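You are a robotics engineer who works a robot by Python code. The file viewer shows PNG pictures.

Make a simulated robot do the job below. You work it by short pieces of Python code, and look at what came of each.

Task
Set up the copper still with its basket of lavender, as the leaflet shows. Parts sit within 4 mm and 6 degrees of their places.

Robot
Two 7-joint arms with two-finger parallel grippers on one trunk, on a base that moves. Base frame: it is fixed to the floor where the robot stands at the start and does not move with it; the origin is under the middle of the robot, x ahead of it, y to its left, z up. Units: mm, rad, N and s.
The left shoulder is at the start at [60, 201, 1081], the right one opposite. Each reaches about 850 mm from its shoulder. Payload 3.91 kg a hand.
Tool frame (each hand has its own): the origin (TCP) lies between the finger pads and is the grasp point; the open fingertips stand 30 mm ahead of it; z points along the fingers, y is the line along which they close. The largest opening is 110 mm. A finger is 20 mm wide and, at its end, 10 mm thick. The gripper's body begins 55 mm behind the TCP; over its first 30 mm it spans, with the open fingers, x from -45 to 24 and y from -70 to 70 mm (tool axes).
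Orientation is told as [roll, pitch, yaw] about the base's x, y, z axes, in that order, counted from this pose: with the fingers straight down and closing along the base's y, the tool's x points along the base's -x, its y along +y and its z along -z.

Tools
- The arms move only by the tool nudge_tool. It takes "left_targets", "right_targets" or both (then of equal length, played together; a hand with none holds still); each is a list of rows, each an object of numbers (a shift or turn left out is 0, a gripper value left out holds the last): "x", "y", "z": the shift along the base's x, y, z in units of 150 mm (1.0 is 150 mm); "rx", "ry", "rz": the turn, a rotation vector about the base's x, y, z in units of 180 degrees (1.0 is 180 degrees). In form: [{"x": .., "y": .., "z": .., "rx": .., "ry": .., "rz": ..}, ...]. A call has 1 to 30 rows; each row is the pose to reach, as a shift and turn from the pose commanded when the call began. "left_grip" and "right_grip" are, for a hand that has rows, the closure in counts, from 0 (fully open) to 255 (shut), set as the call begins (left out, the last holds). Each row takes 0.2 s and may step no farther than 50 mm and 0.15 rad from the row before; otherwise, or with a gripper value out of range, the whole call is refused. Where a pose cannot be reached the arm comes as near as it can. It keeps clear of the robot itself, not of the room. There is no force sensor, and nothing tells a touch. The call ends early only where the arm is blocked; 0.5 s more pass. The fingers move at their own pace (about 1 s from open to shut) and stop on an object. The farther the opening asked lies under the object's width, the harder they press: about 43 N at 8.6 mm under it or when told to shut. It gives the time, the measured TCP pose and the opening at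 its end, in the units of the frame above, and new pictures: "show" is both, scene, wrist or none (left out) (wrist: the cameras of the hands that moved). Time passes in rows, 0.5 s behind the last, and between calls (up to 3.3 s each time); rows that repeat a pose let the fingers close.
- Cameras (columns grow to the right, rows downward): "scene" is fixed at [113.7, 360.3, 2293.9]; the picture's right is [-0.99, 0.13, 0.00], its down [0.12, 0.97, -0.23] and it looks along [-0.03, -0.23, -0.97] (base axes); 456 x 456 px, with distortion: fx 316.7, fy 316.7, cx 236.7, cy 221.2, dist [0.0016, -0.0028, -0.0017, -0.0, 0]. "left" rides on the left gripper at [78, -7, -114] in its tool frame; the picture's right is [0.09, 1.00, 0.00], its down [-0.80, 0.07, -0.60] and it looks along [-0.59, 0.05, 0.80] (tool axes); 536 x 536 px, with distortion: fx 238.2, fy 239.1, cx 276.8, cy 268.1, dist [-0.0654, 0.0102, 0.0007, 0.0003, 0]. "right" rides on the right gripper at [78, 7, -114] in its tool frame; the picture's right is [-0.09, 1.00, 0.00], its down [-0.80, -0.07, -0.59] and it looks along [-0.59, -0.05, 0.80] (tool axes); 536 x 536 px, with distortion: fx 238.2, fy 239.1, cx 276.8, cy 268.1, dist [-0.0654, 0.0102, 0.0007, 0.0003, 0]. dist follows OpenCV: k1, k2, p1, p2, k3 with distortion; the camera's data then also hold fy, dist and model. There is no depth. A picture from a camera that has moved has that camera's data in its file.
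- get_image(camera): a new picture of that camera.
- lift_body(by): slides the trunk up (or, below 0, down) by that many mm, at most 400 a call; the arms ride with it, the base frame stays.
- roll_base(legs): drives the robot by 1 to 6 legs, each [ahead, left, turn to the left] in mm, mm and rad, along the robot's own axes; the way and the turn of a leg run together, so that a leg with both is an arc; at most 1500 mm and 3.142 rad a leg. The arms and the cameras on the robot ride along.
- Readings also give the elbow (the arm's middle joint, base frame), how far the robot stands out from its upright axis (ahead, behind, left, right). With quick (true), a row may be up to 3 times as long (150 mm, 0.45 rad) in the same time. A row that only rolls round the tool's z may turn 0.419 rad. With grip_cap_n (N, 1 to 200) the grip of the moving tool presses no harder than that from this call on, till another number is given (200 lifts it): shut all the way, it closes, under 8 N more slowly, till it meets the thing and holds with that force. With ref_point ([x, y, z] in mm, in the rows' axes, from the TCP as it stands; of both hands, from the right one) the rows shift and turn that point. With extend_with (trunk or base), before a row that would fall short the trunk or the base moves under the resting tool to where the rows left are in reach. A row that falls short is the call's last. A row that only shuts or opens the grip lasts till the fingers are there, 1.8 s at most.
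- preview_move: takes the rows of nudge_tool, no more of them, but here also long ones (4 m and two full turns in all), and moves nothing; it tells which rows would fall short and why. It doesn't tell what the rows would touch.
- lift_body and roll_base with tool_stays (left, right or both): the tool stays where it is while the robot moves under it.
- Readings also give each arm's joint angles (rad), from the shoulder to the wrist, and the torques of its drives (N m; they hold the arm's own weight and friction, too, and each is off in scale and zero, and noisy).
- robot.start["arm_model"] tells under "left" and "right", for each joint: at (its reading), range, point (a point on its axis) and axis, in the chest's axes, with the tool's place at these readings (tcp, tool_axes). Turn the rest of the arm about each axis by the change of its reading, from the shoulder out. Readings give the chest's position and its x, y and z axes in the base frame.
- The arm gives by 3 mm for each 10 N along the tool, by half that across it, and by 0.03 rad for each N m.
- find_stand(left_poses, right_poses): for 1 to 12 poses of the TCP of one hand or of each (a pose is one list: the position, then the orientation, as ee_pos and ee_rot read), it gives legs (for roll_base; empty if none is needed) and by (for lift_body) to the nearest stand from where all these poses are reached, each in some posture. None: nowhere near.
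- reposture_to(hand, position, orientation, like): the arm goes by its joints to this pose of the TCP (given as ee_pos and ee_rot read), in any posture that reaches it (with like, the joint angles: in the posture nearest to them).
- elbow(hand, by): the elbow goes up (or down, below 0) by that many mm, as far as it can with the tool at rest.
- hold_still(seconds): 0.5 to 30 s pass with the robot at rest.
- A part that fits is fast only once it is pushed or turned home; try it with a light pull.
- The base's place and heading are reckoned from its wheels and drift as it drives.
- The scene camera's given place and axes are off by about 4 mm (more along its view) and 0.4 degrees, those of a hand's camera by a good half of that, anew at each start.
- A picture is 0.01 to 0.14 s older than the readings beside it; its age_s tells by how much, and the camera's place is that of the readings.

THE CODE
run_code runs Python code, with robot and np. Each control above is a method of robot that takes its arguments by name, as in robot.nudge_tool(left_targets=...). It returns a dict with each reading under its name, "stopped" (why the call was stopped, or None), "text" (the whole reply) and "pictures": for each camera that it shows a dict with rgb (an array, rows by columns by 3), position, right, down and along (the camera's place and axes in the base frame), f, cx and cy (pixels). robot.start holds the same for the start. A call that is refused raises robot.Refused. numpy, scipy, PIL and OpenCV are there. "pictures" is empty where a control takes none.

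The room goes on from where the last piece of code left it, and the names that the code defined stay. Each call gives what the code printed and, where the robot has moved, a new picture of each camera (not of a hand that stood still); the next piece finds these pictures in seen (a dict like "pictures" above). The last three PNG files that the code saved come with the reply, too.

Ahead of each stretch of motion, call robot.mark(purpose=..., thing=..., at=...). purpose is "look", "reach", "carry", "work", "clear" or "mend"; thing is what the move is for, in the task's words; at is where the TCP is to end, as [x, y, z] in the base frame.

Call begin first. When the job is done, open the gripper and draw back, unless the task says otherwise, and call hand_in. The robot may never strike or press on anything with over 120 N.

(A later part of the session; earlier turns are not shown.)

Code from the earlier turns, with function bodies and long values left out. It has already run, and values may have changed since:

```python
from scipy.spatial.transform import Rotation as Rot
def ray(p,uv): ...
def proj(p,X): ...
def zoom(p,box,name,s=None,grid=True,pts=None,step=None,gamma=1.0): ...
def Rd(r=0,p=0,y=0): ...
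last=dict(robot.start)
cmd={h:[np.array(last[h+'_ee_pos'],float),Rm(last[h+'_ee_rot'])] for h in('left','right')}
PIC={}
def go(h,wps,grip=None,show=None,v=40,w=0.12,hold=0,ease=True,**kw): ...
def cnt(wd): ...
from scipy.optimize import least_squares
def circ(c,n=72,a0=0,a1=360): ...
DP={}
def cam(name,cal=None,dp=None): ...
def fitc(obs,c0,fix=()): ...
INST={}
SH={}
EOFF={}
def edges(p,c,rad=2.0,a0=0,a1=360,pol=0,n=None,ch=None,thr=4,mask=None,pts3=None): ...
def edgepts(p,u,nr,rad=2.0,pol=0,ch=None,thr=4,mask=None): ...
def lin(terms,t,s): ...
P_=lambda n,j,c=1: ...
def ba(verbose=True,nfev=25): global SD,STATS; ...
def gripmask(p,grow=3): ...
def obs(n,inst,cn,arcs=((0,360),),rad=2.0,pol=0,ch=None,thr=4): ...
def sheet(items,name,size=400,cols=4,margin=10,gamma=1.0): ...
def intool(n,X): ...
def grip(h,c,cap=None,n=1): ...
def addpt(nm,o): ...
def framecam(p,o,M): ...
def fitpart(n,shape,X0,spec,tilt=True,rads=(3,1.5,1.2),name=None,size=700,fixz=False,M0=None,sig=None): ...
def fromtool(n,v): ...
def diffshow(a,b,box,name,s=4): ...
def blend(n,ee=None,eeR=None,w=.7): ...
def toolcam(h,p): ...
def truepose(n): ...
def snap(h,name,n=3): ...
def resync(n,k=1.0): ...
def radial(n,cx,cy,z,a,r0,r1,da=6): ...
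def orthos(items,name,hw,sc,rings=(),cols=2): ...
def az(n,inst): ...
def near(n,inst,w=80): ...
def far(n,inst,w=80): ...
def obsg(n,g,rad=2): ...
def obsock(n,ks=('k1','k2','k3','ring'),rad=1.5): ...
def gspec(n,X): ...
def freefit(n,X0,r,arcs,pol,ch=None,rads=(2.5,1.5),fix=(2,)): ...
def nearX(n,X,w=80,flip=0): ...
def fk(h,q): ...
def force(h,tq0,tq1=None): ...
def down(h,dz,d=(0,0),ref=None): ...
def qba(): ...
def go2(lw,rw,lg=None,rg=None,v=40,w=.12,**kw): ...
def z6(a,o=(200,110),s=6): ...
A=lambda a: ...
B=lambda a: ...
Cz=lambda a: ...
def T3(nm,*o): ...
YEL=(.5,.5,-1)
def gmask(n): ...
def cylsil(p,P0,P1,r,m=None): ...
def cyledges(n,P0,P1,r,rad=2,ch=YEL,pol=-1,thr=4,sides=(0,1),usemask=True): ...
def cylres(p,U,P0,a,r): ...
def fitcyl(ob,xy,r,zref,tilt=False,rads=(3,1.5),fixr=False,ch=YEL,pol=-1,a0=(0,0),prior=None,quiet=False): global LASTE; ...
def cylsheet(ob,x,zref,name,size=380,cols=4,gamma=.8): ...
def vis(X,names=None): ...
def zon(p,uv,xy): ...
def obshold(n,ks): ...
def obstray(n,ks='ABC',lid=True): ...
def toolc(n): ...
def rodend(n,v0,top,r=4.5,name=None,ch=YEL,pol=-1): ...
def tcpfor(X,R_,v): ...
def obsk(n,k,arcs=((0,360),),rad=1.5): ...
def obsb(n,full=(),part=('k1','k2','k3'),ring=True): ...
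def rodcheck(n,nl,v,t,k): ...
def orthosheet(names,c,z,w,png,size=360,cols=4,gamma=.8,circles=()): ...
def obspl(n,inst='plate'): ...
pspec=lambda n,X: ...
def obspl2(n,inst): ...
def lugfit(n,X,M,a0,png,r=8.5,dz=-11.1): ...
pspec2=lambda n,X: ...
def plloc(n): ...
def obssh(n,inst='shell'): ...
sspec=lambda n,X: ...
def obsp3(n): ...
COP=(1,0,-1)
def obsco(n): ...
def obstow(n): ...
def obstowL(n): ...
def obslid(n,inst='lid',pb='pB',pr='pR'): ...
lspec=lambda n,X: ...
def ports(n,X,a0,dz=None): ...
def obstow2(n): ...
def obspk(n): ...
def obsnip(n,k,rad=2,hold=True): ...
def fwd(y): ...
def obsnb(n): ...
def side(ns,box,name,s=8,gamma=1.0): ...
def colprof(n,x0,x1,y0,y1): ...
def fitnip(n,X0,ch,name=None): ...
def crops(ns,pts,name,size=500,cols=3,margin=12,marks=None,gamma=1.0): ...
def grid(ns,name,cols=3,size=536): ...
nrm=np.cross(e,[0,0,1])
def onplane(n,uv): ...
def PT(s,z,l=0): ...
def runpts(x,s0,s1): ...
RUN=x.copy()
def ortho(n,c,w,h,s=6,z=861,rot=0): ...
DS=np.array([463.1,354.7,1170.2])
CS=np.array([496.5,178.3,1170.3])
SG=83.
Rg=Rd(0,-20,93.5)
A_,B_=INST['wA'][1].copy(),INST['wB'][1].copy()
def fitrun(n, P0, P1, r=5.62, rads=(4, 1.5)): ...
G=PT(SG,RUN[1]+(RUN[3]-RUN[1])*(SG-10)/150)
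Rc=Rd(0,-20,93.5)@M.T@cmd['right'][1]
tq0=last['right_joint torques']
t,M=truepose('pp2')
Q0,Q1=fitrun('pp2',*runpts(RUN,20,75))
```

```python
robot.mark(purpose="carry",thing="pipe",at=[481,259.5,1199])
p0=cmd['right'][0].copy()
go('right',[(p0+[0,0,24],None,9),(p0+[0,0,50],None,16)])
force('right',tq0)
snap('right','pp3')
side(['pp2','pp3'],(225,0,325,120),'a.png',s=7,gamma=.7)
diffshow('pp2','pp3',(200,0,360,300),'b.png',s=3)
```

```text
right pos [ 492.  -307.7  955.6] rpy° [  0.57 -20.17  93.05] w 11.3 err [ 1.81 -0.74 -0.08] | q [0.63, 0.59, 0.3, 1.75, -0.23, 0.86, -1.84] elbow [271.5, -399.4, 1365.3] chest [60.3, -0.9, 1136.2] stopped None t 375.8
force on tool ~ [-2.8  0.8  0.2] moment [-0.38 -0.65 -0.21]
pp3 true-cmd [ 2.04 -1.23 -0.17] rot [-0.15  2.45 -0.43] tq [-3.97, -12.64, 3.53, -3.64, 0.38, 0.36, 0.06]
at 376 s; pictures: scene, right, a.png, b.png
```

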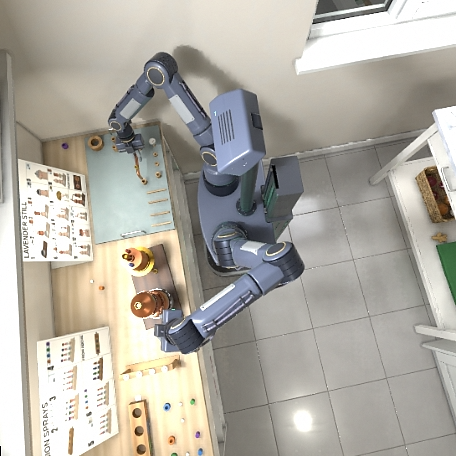

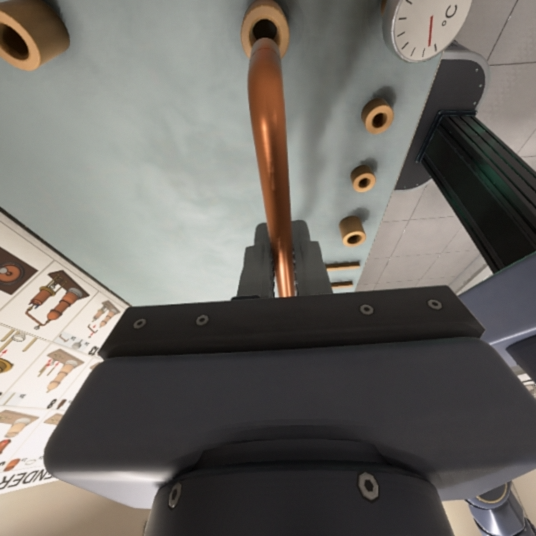

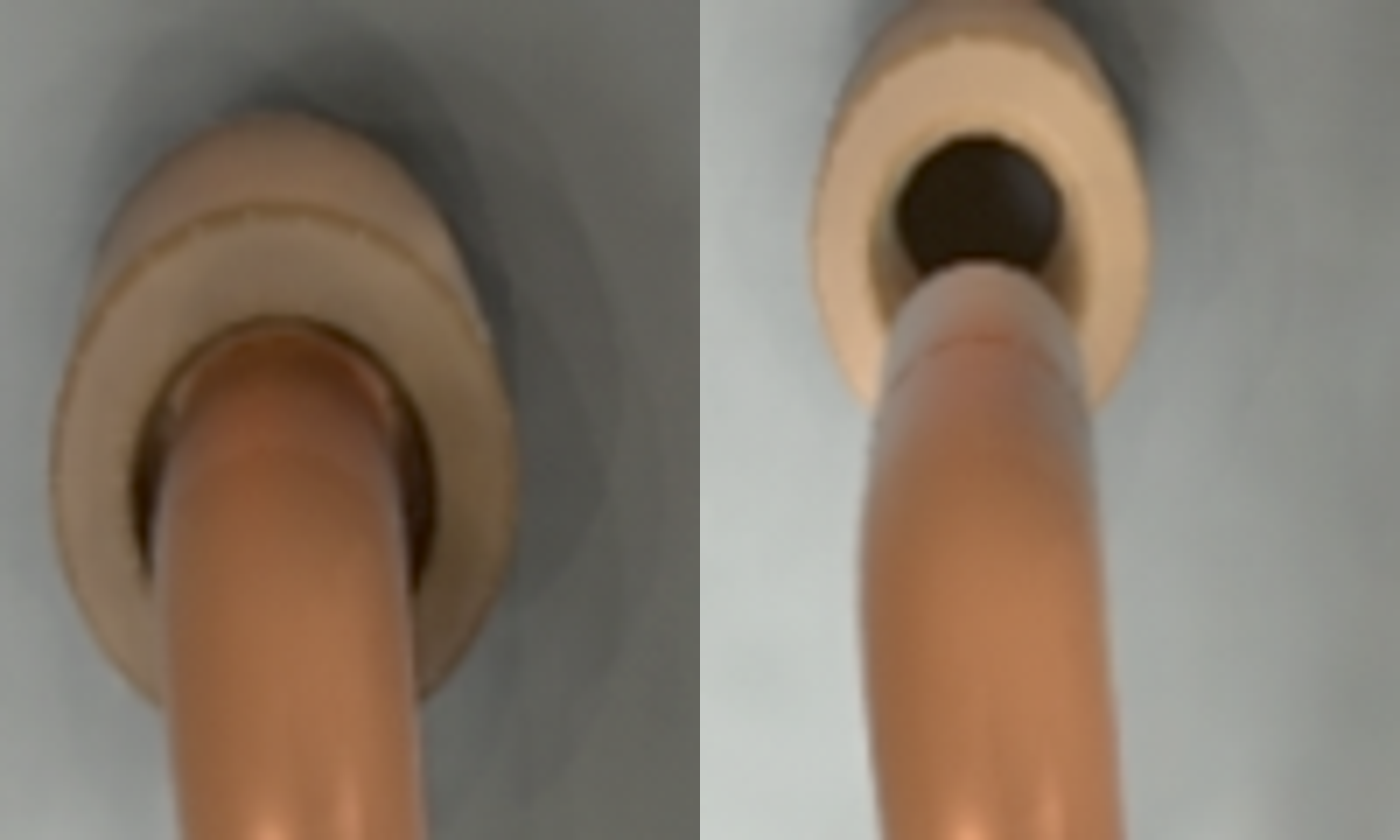

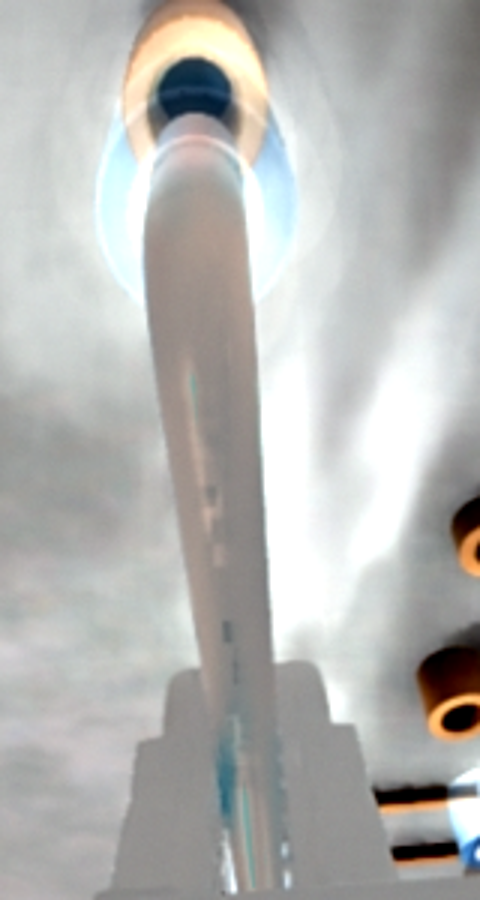

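```python
PIC['pp3x']=dict(PIC['pp2']);PIC['pp3x']['rgb']=PIC['pp3']['rgb'];DP['pp3x']=DP['pp2'].copy()
p=cam('pp3x');print(p['position'],B_)
for z in (860,863,866,869):
    c=np.array([B_[0],B_[1],z,6.3]);a=az('pp2','wB')
    for rad in(4,2,1.2):
        U=edges(p,c,rad,a-80,a+80,0,n=30)
        c,rms=fitc([(p,U)],c,fix=(2,))
    print(z,c,rms,len(U))
c=np.array([B_[0],B_[1],864,6.3])
for rad in(4,2,1.2):
    U=edges(p,c,rad,a-80,a+80,0,n=30);c,rms=fitc([(p,U)],c,fix=(2,))
zoom(p,(240,20,295,85),'a.png',s=14,pts=np.vstack([proj(p,circ(c,50)),proj(p,circ(np.array([c[0],c[1],878,c[3]]),50))]),grid=False)
LB=c.copy()
```

```text
[ 495.73 -419.36  985.69] [ 496.14 -390.63  884.16]
860 [ 495.92 -389.52  860.      6.15] 0.13 28
863 [ 495.92 -390.23  863.      6.  ] 0.12 28
866 [ 495.91 -390.94  866.      5.86] 0.13 28
869 [ 495.91 -391.65  869.      5.71] 0.12 28
at 376 s; pictures: a.png
```

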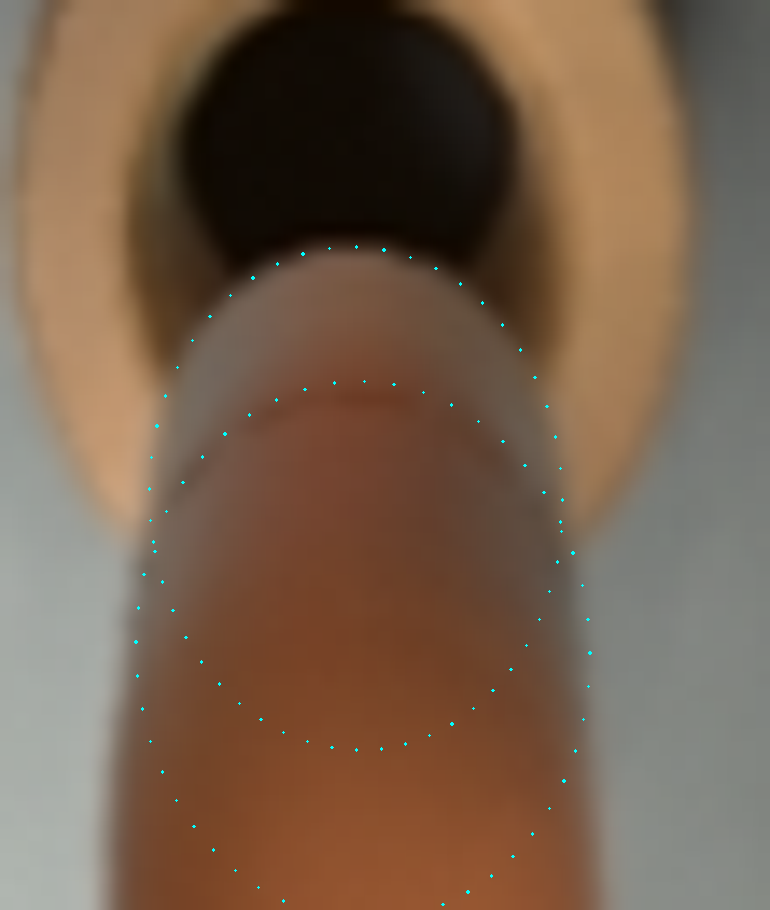

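```python
bB=np.array([495.9,-390.4,863.7]);bA=np.array([485.6,-210.7,863.7])
vB=intool('pp2',bB);vA=intool('pp2',bA);t2,M2=truepose('pp2')
ex=(bA-bB)/np.linalg.norm(bA-bB);up=np.array([0,0,1.])+nrm*0.0135;up-=ex*(up@ex);up/=np.linalg.norm(up)
Fp=M2.T@np.c_[ex,np.cross(up,ex),up]   # pipe axes in the tool frame
def pipetarget(h):
    e_=(DS-CS);e_[2]=0;e_/=np.linalg.norm(e_);F=np.c_[e_,np.cross([0,0,1.],e_),[0,0,1.]];R_=F@Fp.T
    mid=(DS+CS)/2+[0,0,h];return mid-R_@((vA+vB)/2),R_
Tp,Rp=pipetarget(10);print(vA,vB,Tp,Rot.from_matrix(Rp@Rd(0,0,0).T).as_euler('xyz',degrees=True))
go('right',[((491,-170,1120),None,36),((486,-10,1240),Rp,36),((482,230,1240),None,36),(Tp,None,16)])
tq0=last['right_joint torques']
snap('right','pp4');snap('left','pp4L')
obstowL('pp4L');qba()
zoom(PIC['pp4L'],(85,170,265,290),'a.png',s=8,grid=False)
zoom(PIC['pp4'],(190,0,350,140),'b.png',s=7,grid=False)
```

```text
[-76.99   0.23  72.61] [92.01 -0.03 10.66] [ 481.05  259.33 1221.93] [ -0.28 -20.13 100.74]
right pos [ 483.3  259.3 1220.9] rpy° [ -0.52 -20.34 101.01] w 11.3 err [ 2.25 -0.03 -1.03] | q [-0.73, 1.04, 0.48, 0.72, -0.37, 1.47, -0.72] elbow [335.5, -75.6, 1360.8] chest [61.3, 0.6, 1135.3] stopped None t 380.6
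pp4 true-cmd [ 2.59 -0.29 -1.01] rot [ 3.5  -2.68  3.35] tq [-4.53, -15.84, 2.92, -6.31, 0.31, -0.19, 0.0]
pp4L true-cmd [ 0.63 -0.05 -0.94] rot [-0.47 -4.69  2.28] tq [0.35, 0.58, 2.77, -6.36, 0.34, -0.49, -0.09]
at 381 s; pictures: scene, right, a.png, b.png
```

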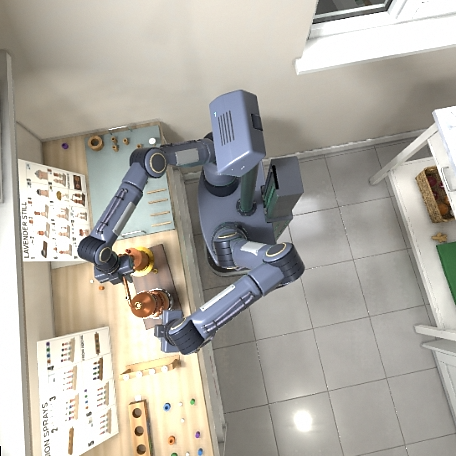

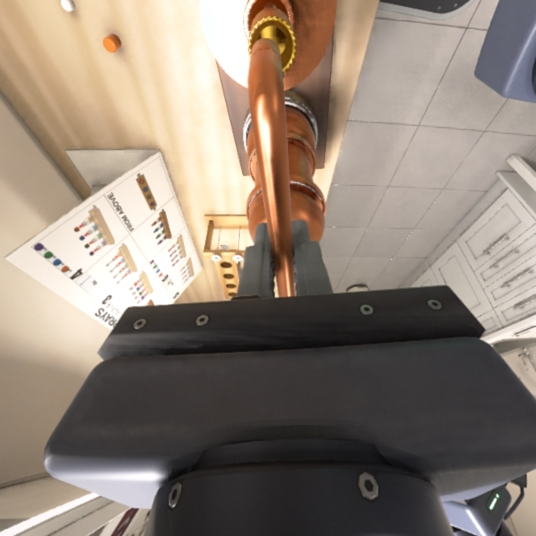

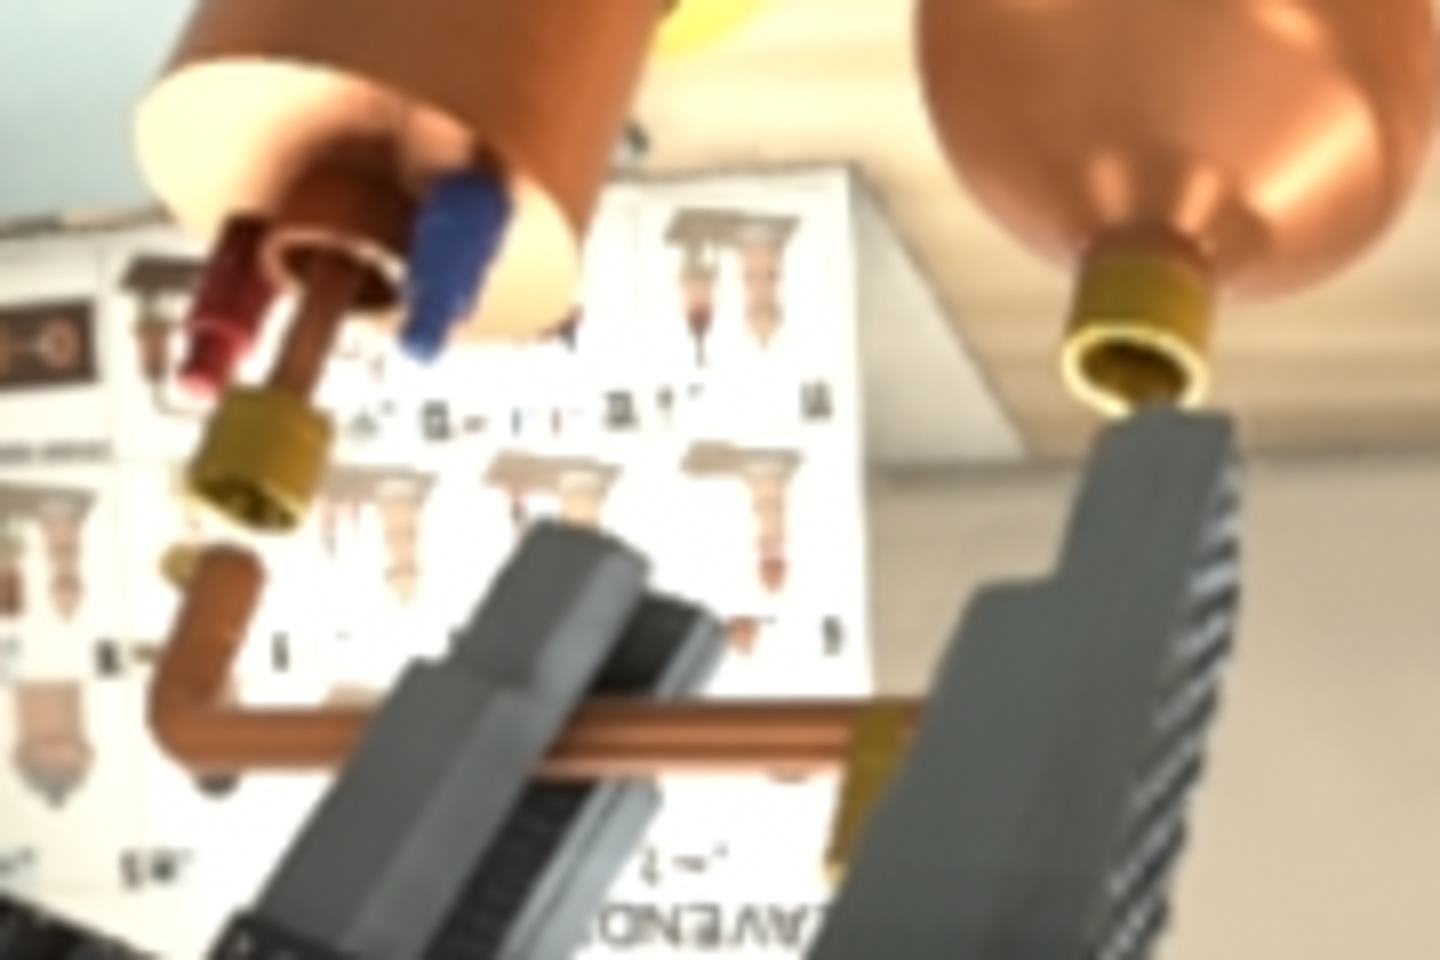

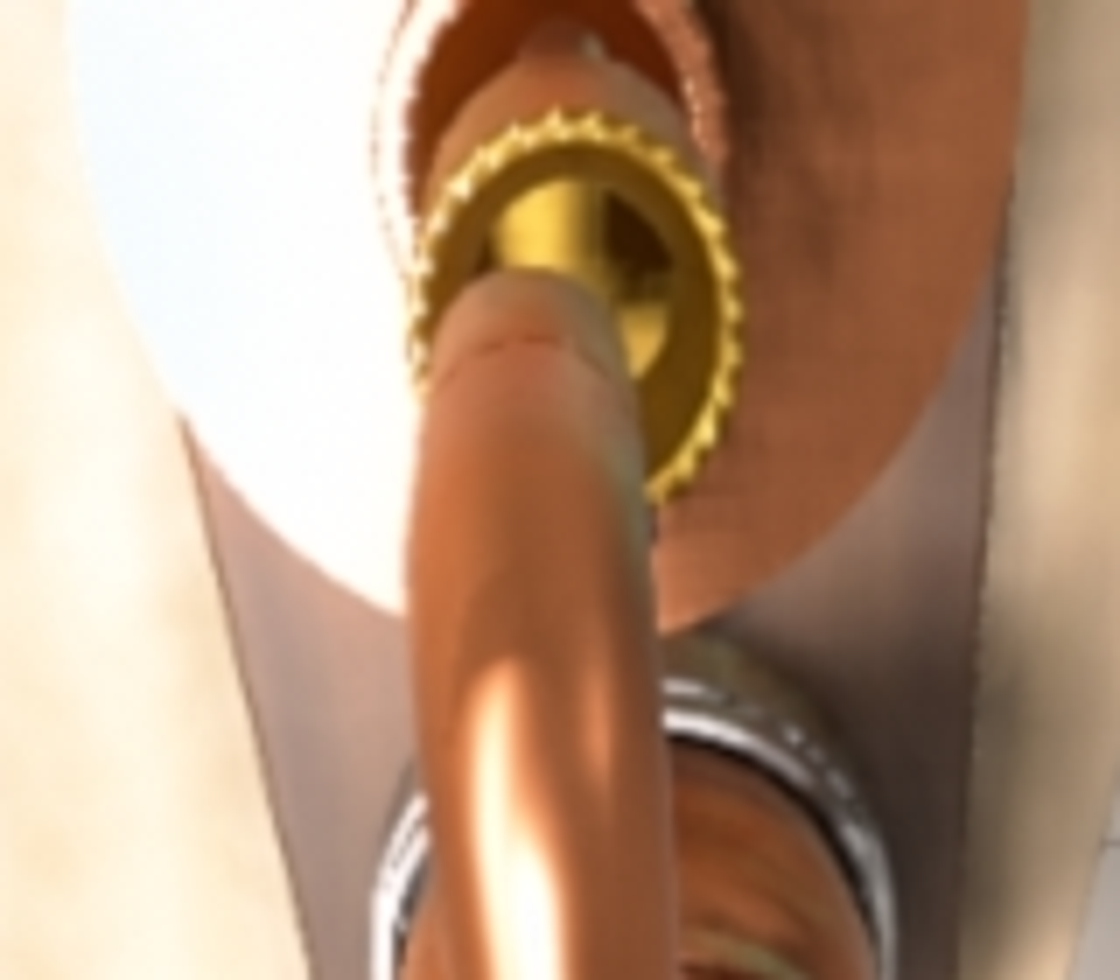

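```python
SH[('brass','bore')]=np.array([-3.,6.6])
p=cam('pp4');a=az('pp4','csk')
c=np.array([*CS,10.4])
for rad in(4,2):
    U=edges(p,c,rad,a-125,a+60,-1,ch=YEL);c,rms=fitc([(p,U)],c,fix=(2,))
print(c,rms,len(U))
c2=np.array([*CS,9.]);
for rad in(4,2):
    U2=edges(p,c2,rad,a-125,a+60,1);c2,rms=fitc([(p,U2)],c2,fix=(2,))
print(c2,rms,len(U2))
print('legs',fromtool('pp4',vA),fromtool('pp4',vB))
print({k:v for k,v in SH.items() if k[0] in('hob','pot','col','dome')})
INST['domeH'][1]=np.array([463.1,354.5,1169.6])
sheet([('pp4',['csk']),('pp4',['hob','potH','colH','domeH']),('pp4',['lid3'])],'a.png',size=540,cols=3)
zoom(PIC['pp4'],(230,80,345,260),'b.png',s=6,grid=False)
```

```text
[ 496.88  176.94 1170.3    10.18] 0.32 23
[ 496.9   176.9  1170.3     8.98] 0.32 24
legs [ 465.44  354.72 1179.53] [ 499.52  177.98 1179.  ]
{('pot', 'top'): array([ 0. , 49.3]), ('pot', 'bore'): array([-6.4 , 37.68]), ('hob', 'top'): array([ 0.47, 61.06]), ('hob', 'in'): array([ 0. , 58.1]), ('pot', 'seat'): array([-6.4 , 46.82]), ('col', 'top'): array([ 0.  , 49.31]), ('col', 'bore'): array([-5.66, 37.64]), ('col', 'seat'): array([-5.39, 46.64]), ('col', 'foot'): array([-93.66,  45.27]), ('dome', 'top'): array([ 0.44, 10.47]), ('dome', 'bb'): array([-14.98,  11.44]), ('dome', 'foot'): array([-87.41,  44.8 ]), ('dome', 'in'): array([0.  , 8.91])}
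at 381 s; pictures: a.png, b.png
```

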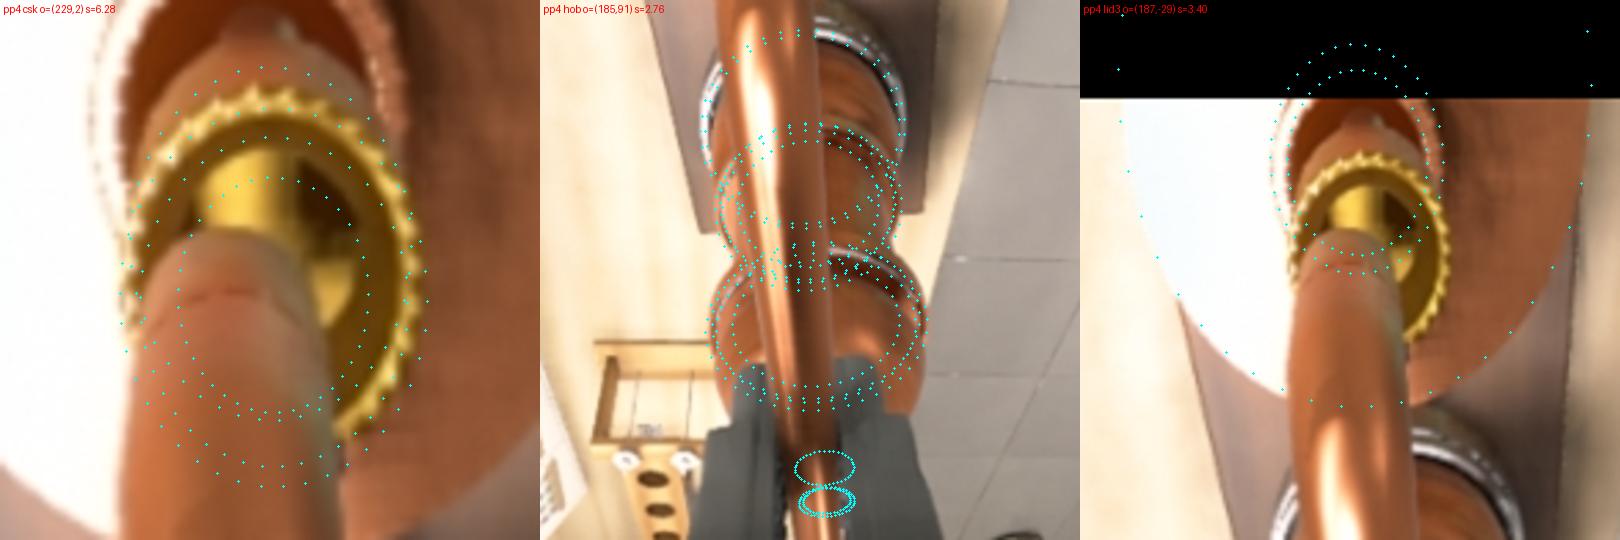

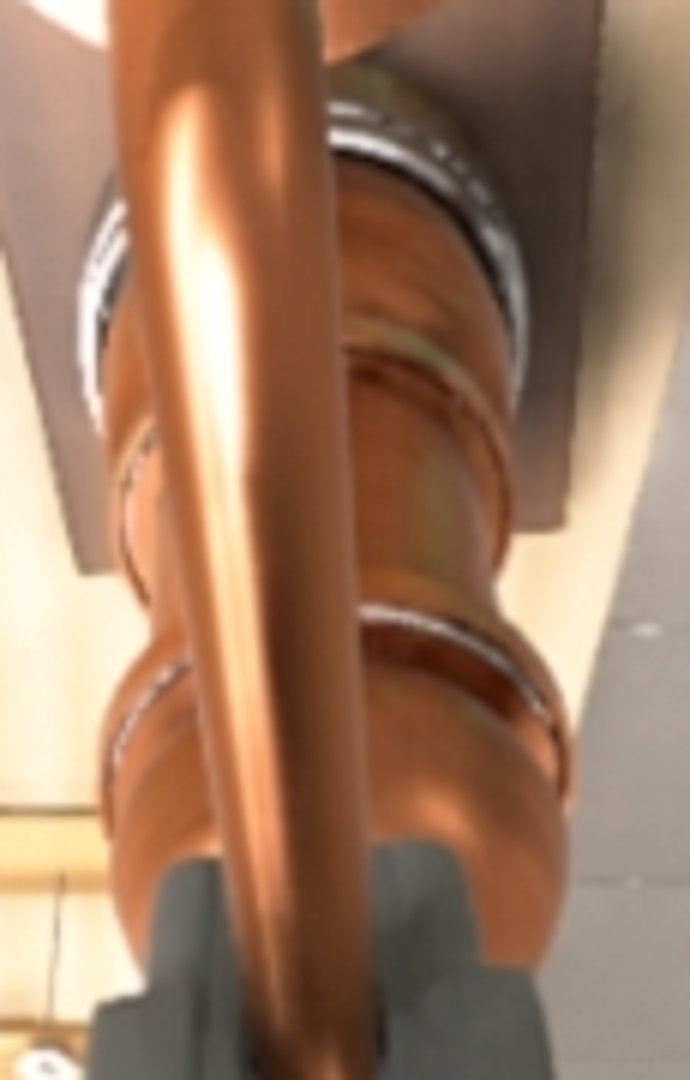

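```python
def obspipe(n,rads=(3.5,1.5)):
    for rad in rads:
        a=az(n,'csk');obs(n,'csk','out',arcs=((a-120,a+60),),pol=-1,rad=rad,ch=YEL);obs(n,'csk','in',arcs=((a-120,a+60),),pol=1,rad=rad)
        a=az(n,'hob');obs(n,'hob','top',arcs=((a-90,a-20),),pol=-1,rad=2);
        a=az(n,'colH');obs(n,'colH','top',arcs=((a-75,a-15),),pol=-1,rad=2)
        qba()
obspipe('pp4')
print(DP['pp4'],INST['csk'],STATS.get(('pp4','csk','in')),EOFF.get(('pp4','csk','in')),EOFF.get(('pp4','csk','out')))
print('legs',fromtool('pp4',vA),fromtool('pp4',vB))
# dome ball: symmetric outline
def ballfit(n,X,r,arcs,rad=3):
    p=cam(n);X=np.array(X,float)
    for rd in(rad,1.5):
        v=X-p['position'];D=np.linalg.norm(v);v/=D;s1=np.cross(v,[0,0,1]);s1/=np.linalg.norm(s1);s2=np.cross(s1,v);U=[]
        for a0,a1 in arcs:
            th=np.radians(np.linspace(a0,a1,12));S_=X-v*r*r/D+r*np.sqrt(1-(r/D)**2)*(np.cos(th)[:,None]*s1+np.sin(th)[:,None]*s2)
            u=proj(p,S_);nr=u-proj(p,X);nr/=np.linalg.norm(nr,axis=1)[:,None];U.append(edgepts(p,u,nr,rd,0,None,4,None))
        U=np.vstack(U);d=ray(p,U);d/=np.linalg.norm(d,axis=1)[:,None]
        f=lambda x:np.linalg.norm(np.cross(d,X+s1*x[0]-p['position']),axis=1)-x[1]
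        s=least_squares(f,[0,r],loss='cauchy',f_scale=.4);X=X+s1*s.x[0];r=s.x[1]
    print(n,'ball',X,r,len(U),np.round(np.std(s.fun),2));return X,r
ballfit('pp4',(463.1,354.6,1112),43,((-15,12),(168,195)))
# side view of leg B
bw=fromtool('pp4',vB)
xl=fitcyl([('pp4L',1185,1200)],bw[:2],5.7,1179,ch=COP,prior=.05)
xs=fitcyl([('pp4L',1153,1168)],INST['csk'][1][:2],9.6,1170,prior=.05)
pts=np.vstack([circ(np.array([*bw,6.]),30),circ(np.array([*INST['csk'][1],10.4]),30),circ(np.array([*DS,11.3]),30),circ(np.array([*fromtool('pp4',vA),6.]),30),circ(np.array([*fromtool('pp4',intool('pp2',INST['tw'][1]+[1.2,0,0])),7.]),30)])
zoom(PIC['pp4L'],(90,200,250,290),'a.png',s=9,grid=False,pts=proj(cam('pp4L'),pts))
```

```text
[-0.63  1.03 -0.3  -0.   -0.    0.  ] ['brass', array([ 496.4 ,  177.79, 1170.46])] 0.21139623602984692 [-0.04] [-0.15]
legs [ 464.62  355.56 1178.9 ] [ 498.98  178.88 1178.63]
pp4 ball [ 462.62  354.51 1112.  ] 43.168827647540624 14 0.84
cyl xy [498.95 178.85] tilt/100 [0. 0.] r 6.06 sd [4.32 4.17 0.   0.   0.56] n [8] med 0.02
cyl xy [497.01 178.42] tilt/100 [-0. -0.] r 9.43 sd [4.34 4.23 0.   0.   0.59] n [9] med 0.03
at 381 s; pictures: a.png
```

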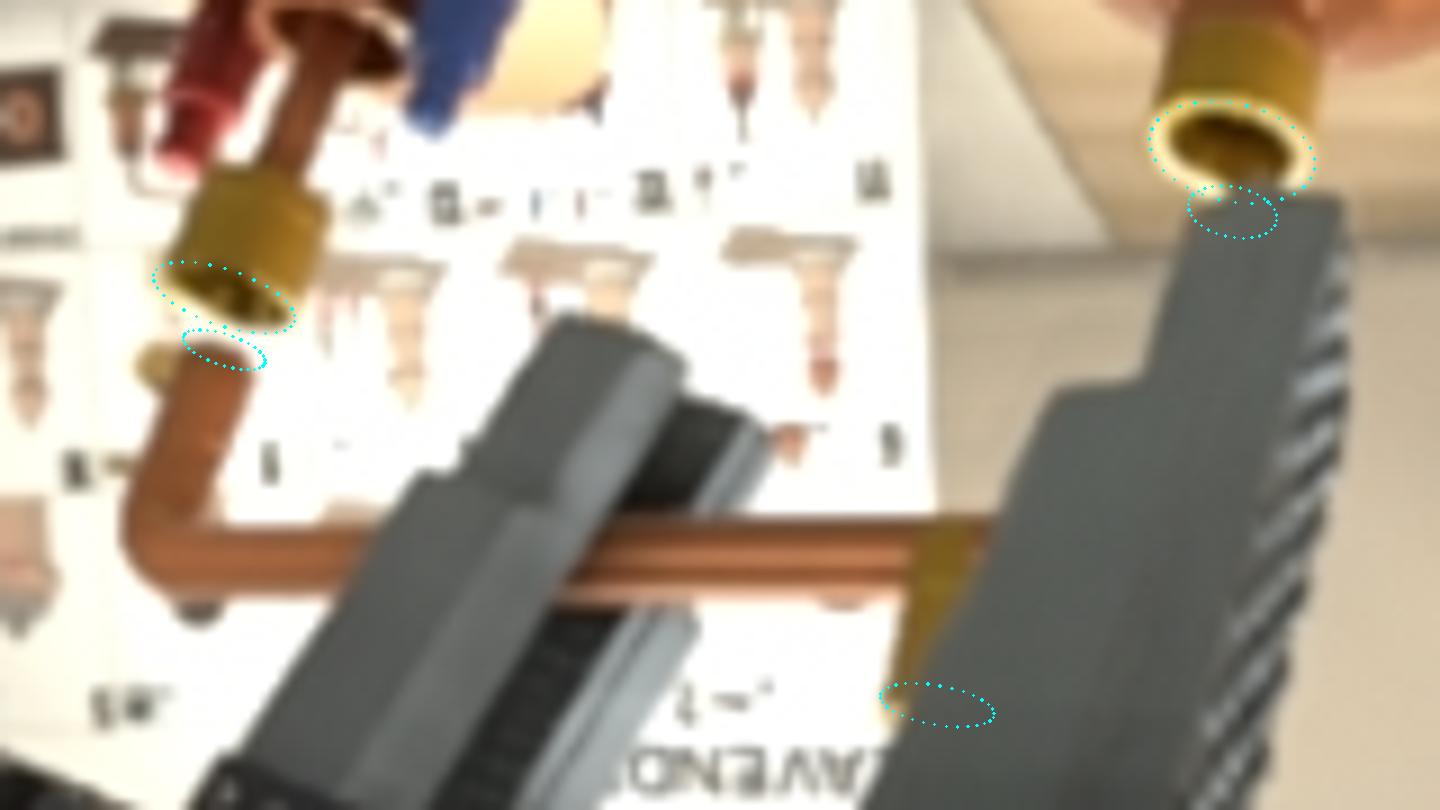

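```python
Rc=Rot.from_euler('z',-.25,degrees=True).as_matrix()@cmd['right'][1]
go('right',[(cmd['right'][0]+[-2.2,-.9,-6],Rc,7)],ease=False)
force('right',tq0)
snap('right','pp5');snap('left','pp5L');obstowL('pp5L');obspipe('pp5')
print('legs',fromtool('pp5',vA),fromtool('pp5',vB),INST['csk'][1])
ballfit('pp5',(463.1,354.6,1112),43,((-15,12),(168,195)))
zoom(PIC['pp5L'],(90,190,250,280),'a.png',s=9,grid=False)
zoom(PIC['pp5'],(225,0,315,100),'b.png',s=7,grid=False)
```

```text
right pos [ 481.8  258.9 1213.8] rpy° [ -0.34 -20.23 100.38] w 11.3 err [ 2.95  0.47 -2.13] | q [-0.72, 1.03, 0.48, 0.77, -0.36, 1.44, -0.7] elbow [336.4, -80.6, 1365.5] chest [61.3, 0.7, 1135.3] stopped None t 382.0
force on tool ~ [1.1 1.9 0.9] moment [-0.5   0.19  0.13]
pp5 true-cmd [ 2.87 -0.17 -1.81] rot [ 1.34 -0.6  -2.84] tq [-3.88, -16.56, 3.14, -5.85, 0.35, -0.29, 0.04]
pp5L true-cmd [ 0.69  0.15 -0.97] rot [-0.48 -4.68  2.24] tq [0.27, 0.12, 2.74, -6.36, 0.3, -0.46, -0.09]
legs [ 463.45  354.66 1172.07] [ 495.83  177.6  1172.  ] [ 496.42  177.66 1170.43]
pp5 ball [ 463.29  354.63 1112.  ] 43.37806175224924 14 0.86
at 382 s; pictures: scene, right, a.png, b.png
```

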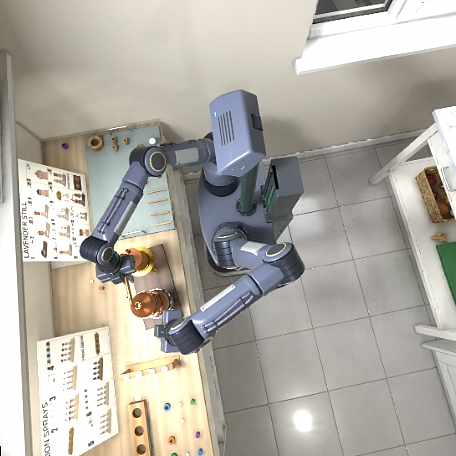

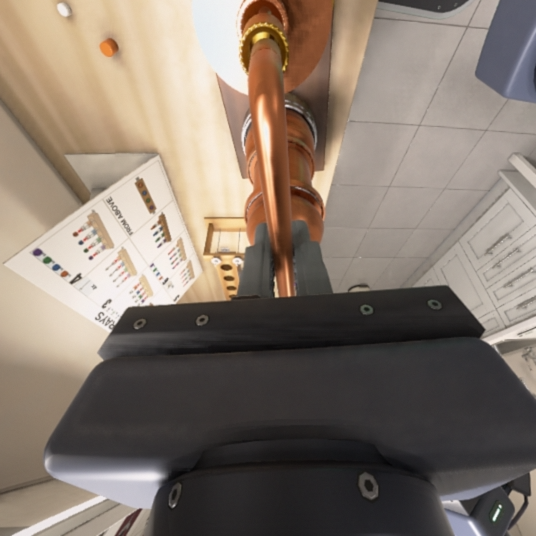

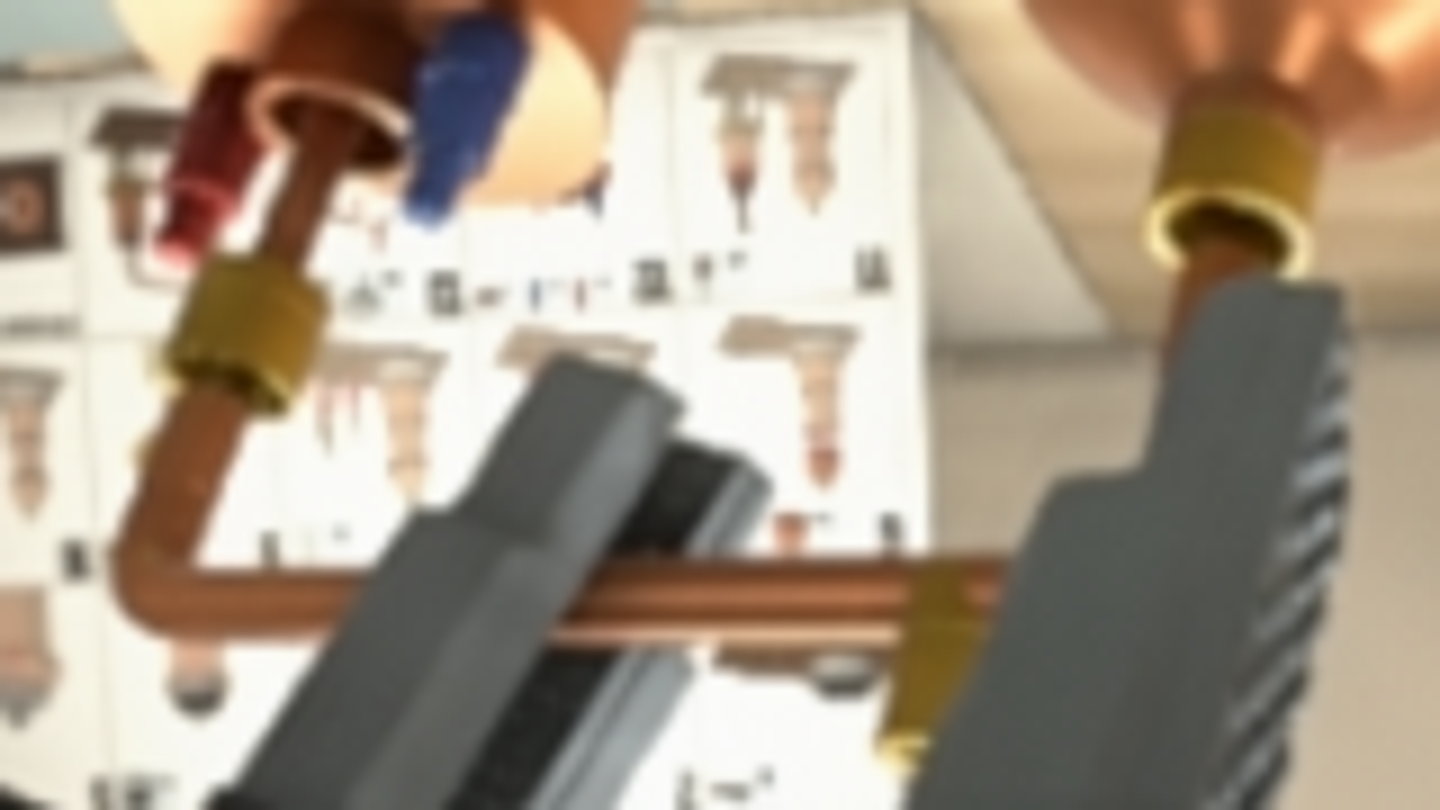

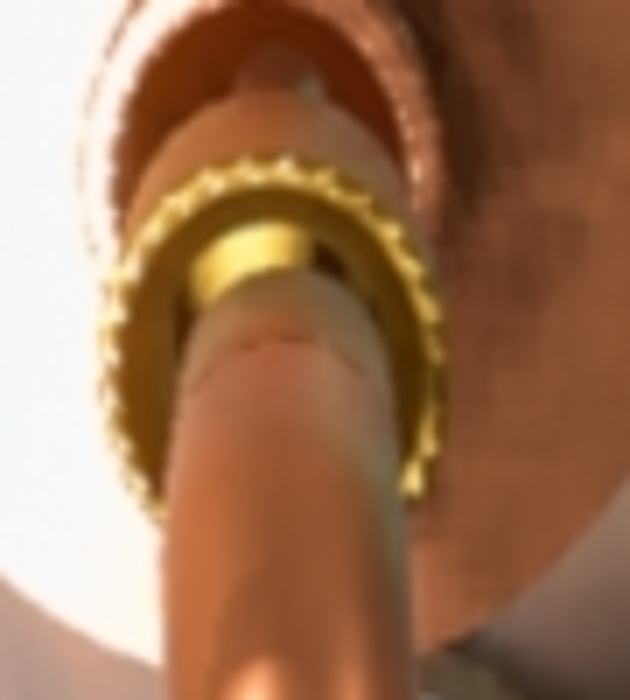

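```python
robot.mark(purpose="work",thing="pipe: press home in dome and coil",at=[481,259,1197])
tq0=last['right_joint torques']
z0=last['right_ee_pos'][2]
go('right',[(cmd['right'][0]+[.3,.2,-13],None,4.5)],ease=False);f=force('right',tq0)
if abs(f[2])<4:
    down('right',8,ref=tq0)
snap('right','pp6');snap('left','pp6L');obstowL('pp6L');obspipe('pp6')
print('legs',fromtool('pp6',vA),fromtool('pp6',vB),INST['csk'][1])
zoom(PIC['pp6L'],(90,190,250,280),'a.png',s=9,grid=False)
side(['pp5','pp6'],(225,0,325,120),'b.png',s=7)
```

```text
right pos [ 480.4  258.8 1202.7] rpy° [ -0.34 -20.23 100.44] w 11.3 err [ 1.25  0.17 -0.23] | q [-0.7, 1.03, 0.48, 0.82, -0.36, 1.39, -0.7] elbow [340.7, -85.6, 1365.2] chest [61.3, 0.7, 1135.3] stopped None t 382.8
force on tool ~ [-0.1  1.3 -0. ] moment [-0.08  0.02 -0.02]
right pos [ 480.2  257.8 1198.5] rpy° [ -0.57 -20.28 100.55] w 11.3 err [ 1.05 -0.83  3.57] | q [-0.7, 1.02, 0.48, 0.84, -0.37, 1.37, -0.7] elbow [340.7, -89.1, 1365.2] chest [60.9, 0.8, 1135.5] stopped None t 383.5
moved -4.2
force on tool ~ [0.1 2.3 7.5] moment [ 0.   -0.03  0.  ]
pp6 true-cmd [ 1.36 -1.08  3.78] rot [ 3.18 -4.68 -0.53] tq [-2.27, -12.69, 1.27, -3.4, -0.13, 0.54, 0.05]
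pp6L true-cmd [ 0.28  0.26 -0.81] rot [-0.45 -4.85  2.29] tq [0.14, 0.7, 3.12, -5.77, 0.31, -0.54, -0.1]
bad {('pp6', 'colH', 'top'): 0.56}
legs [ 463.12  354.56 1156.58] [ 495.9   177.58 1156.42] [ 496.39  177.47 1170.43]
at 384 s; pictures: scene, right, a.png, b.png
```

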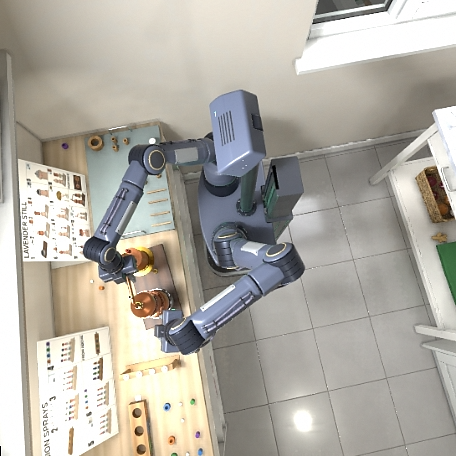

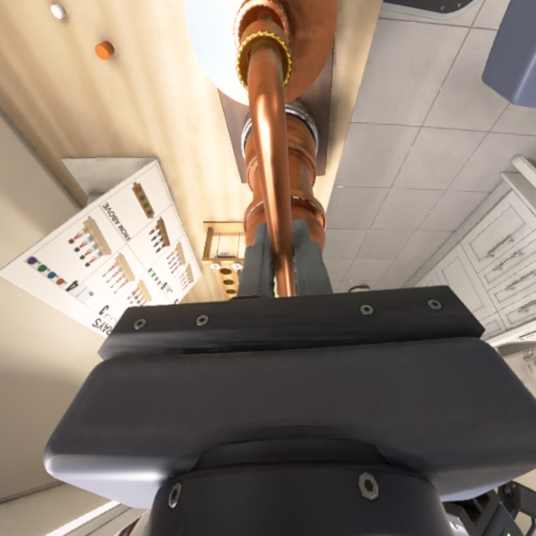

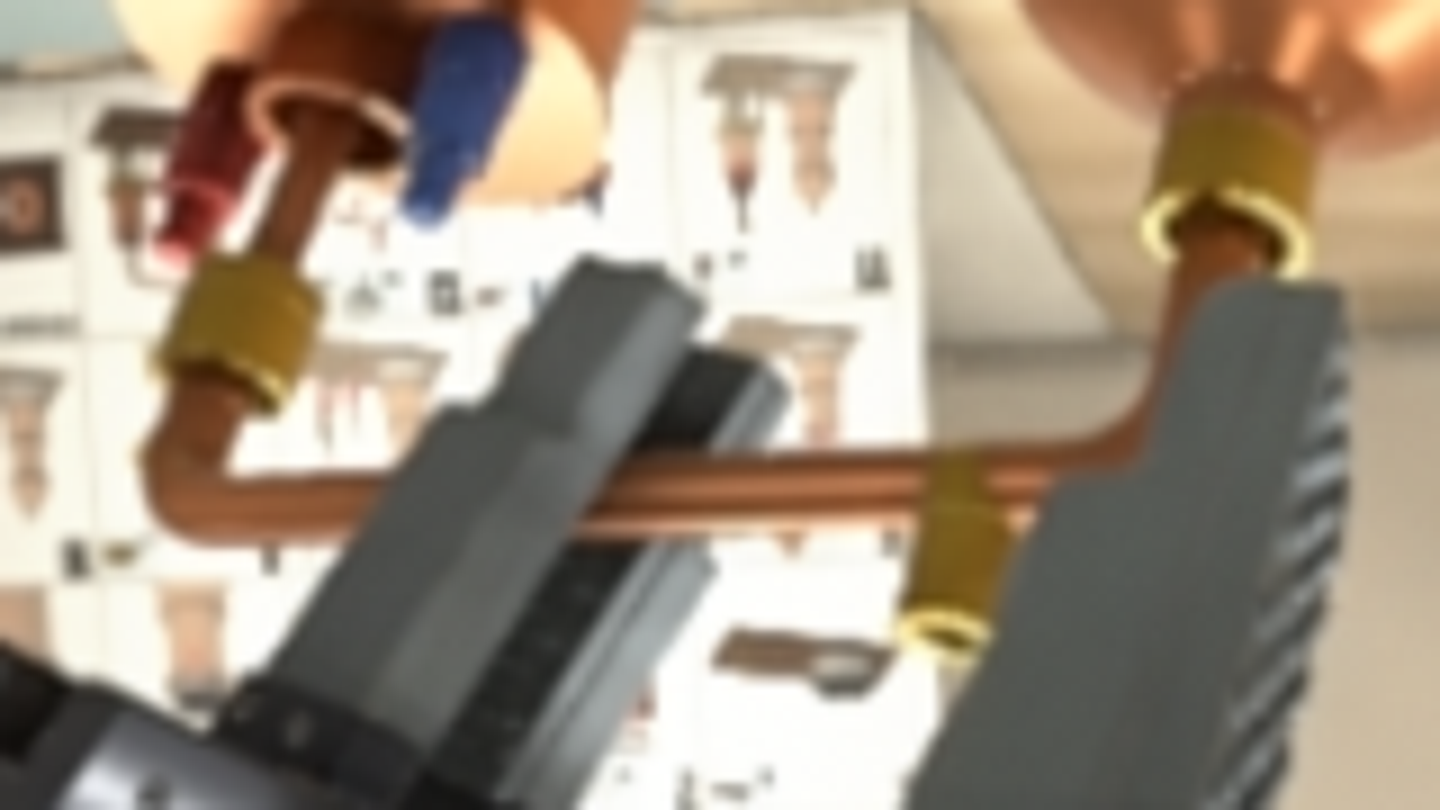

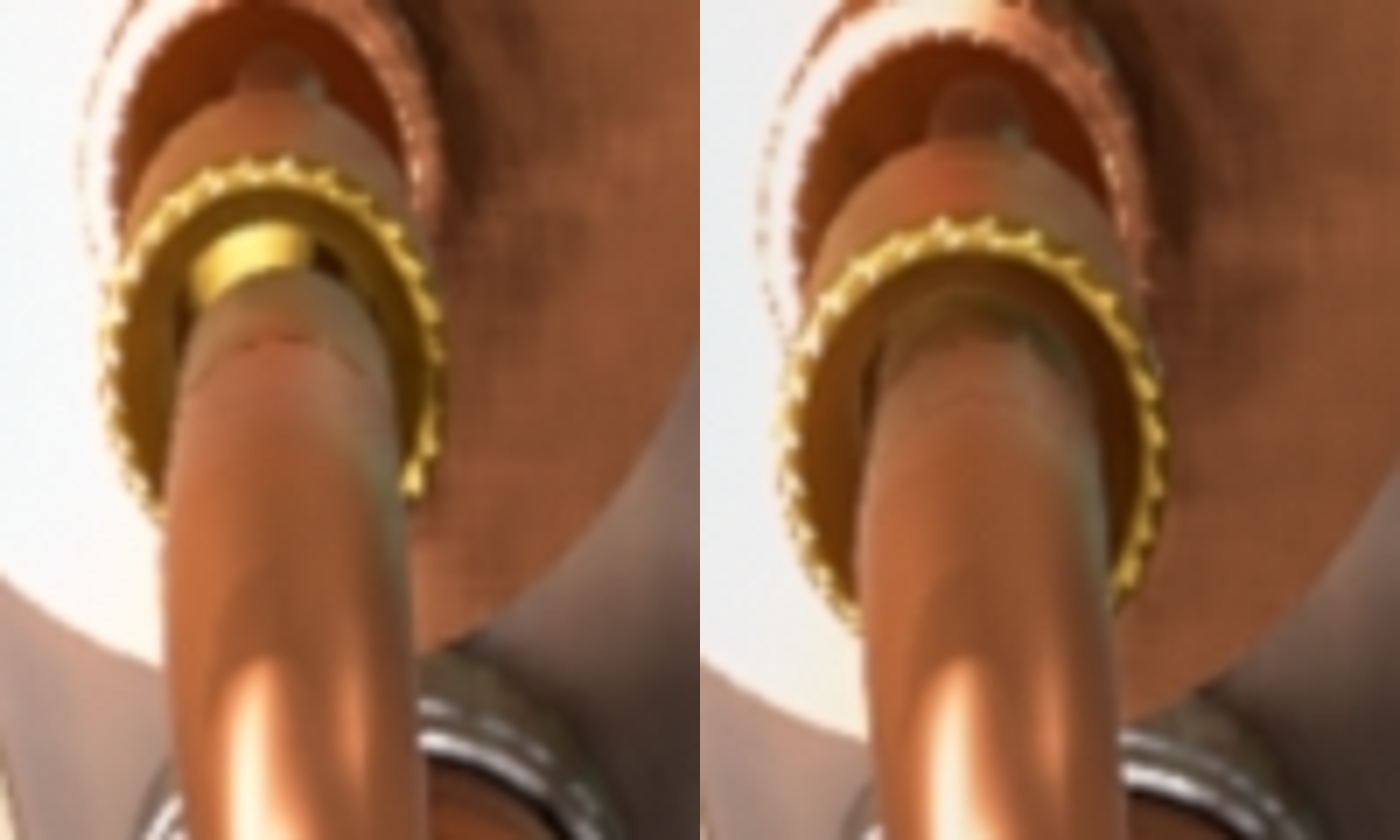

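```python
down('right',7,(0,1.8),ref=tq0)
snap('right','pp7');snap('left','pp7L');obstowL('pp7L');qba()
print('legs',fromtool('pp7',vA),fromtool('pp7',vB))
side(['pp6L','pp7L'],(95,195,245,275),'a.png',s=5)
side(['pp6','pp7'],(225,0,325,120),'b.png',s=7)
diffshow('pp6L','pp7L',(90,60,300,290),'c.png',s=5)
```

```text
right pos [ 480.1  258.8 1198.1] rpy° [ -0.8  -20.68 100.55] w 11.4 err [ 0.95 -1.63 10.17] | q [-0.7, 1.02, 0.48, 0.85, -0.36, 1.36, -0.7] elbow [342.5, -87.4, 1367.6] chest [60.4, 1.7, 1136.4] stopped None t 384.2
moved -0.4
force on tool ~ [ 1.7  2.2 19.4] moment [-0.28  0.17  0.14]
pp7 true-cmd [ 1.42 -2.69 10.17] rot [10.8  -6.78 -1.6 ] tq [-1.33, -6.63, -0.19, 0.6, -0.41, 1.0, 0.1]
pp7L true-cmd [-0.65 -0.34 -0.13] rot [-1.27 -3.7   0.23] tq [0.25, 0.82, 2.64, -6.06, 0.34, -0.53, -0.16]
legs [ 463.43  353.88 1157.33] [ 495.86  176.84 1155.64]
at 384 s; pictures: scene, a.png, b.png, c.png
```

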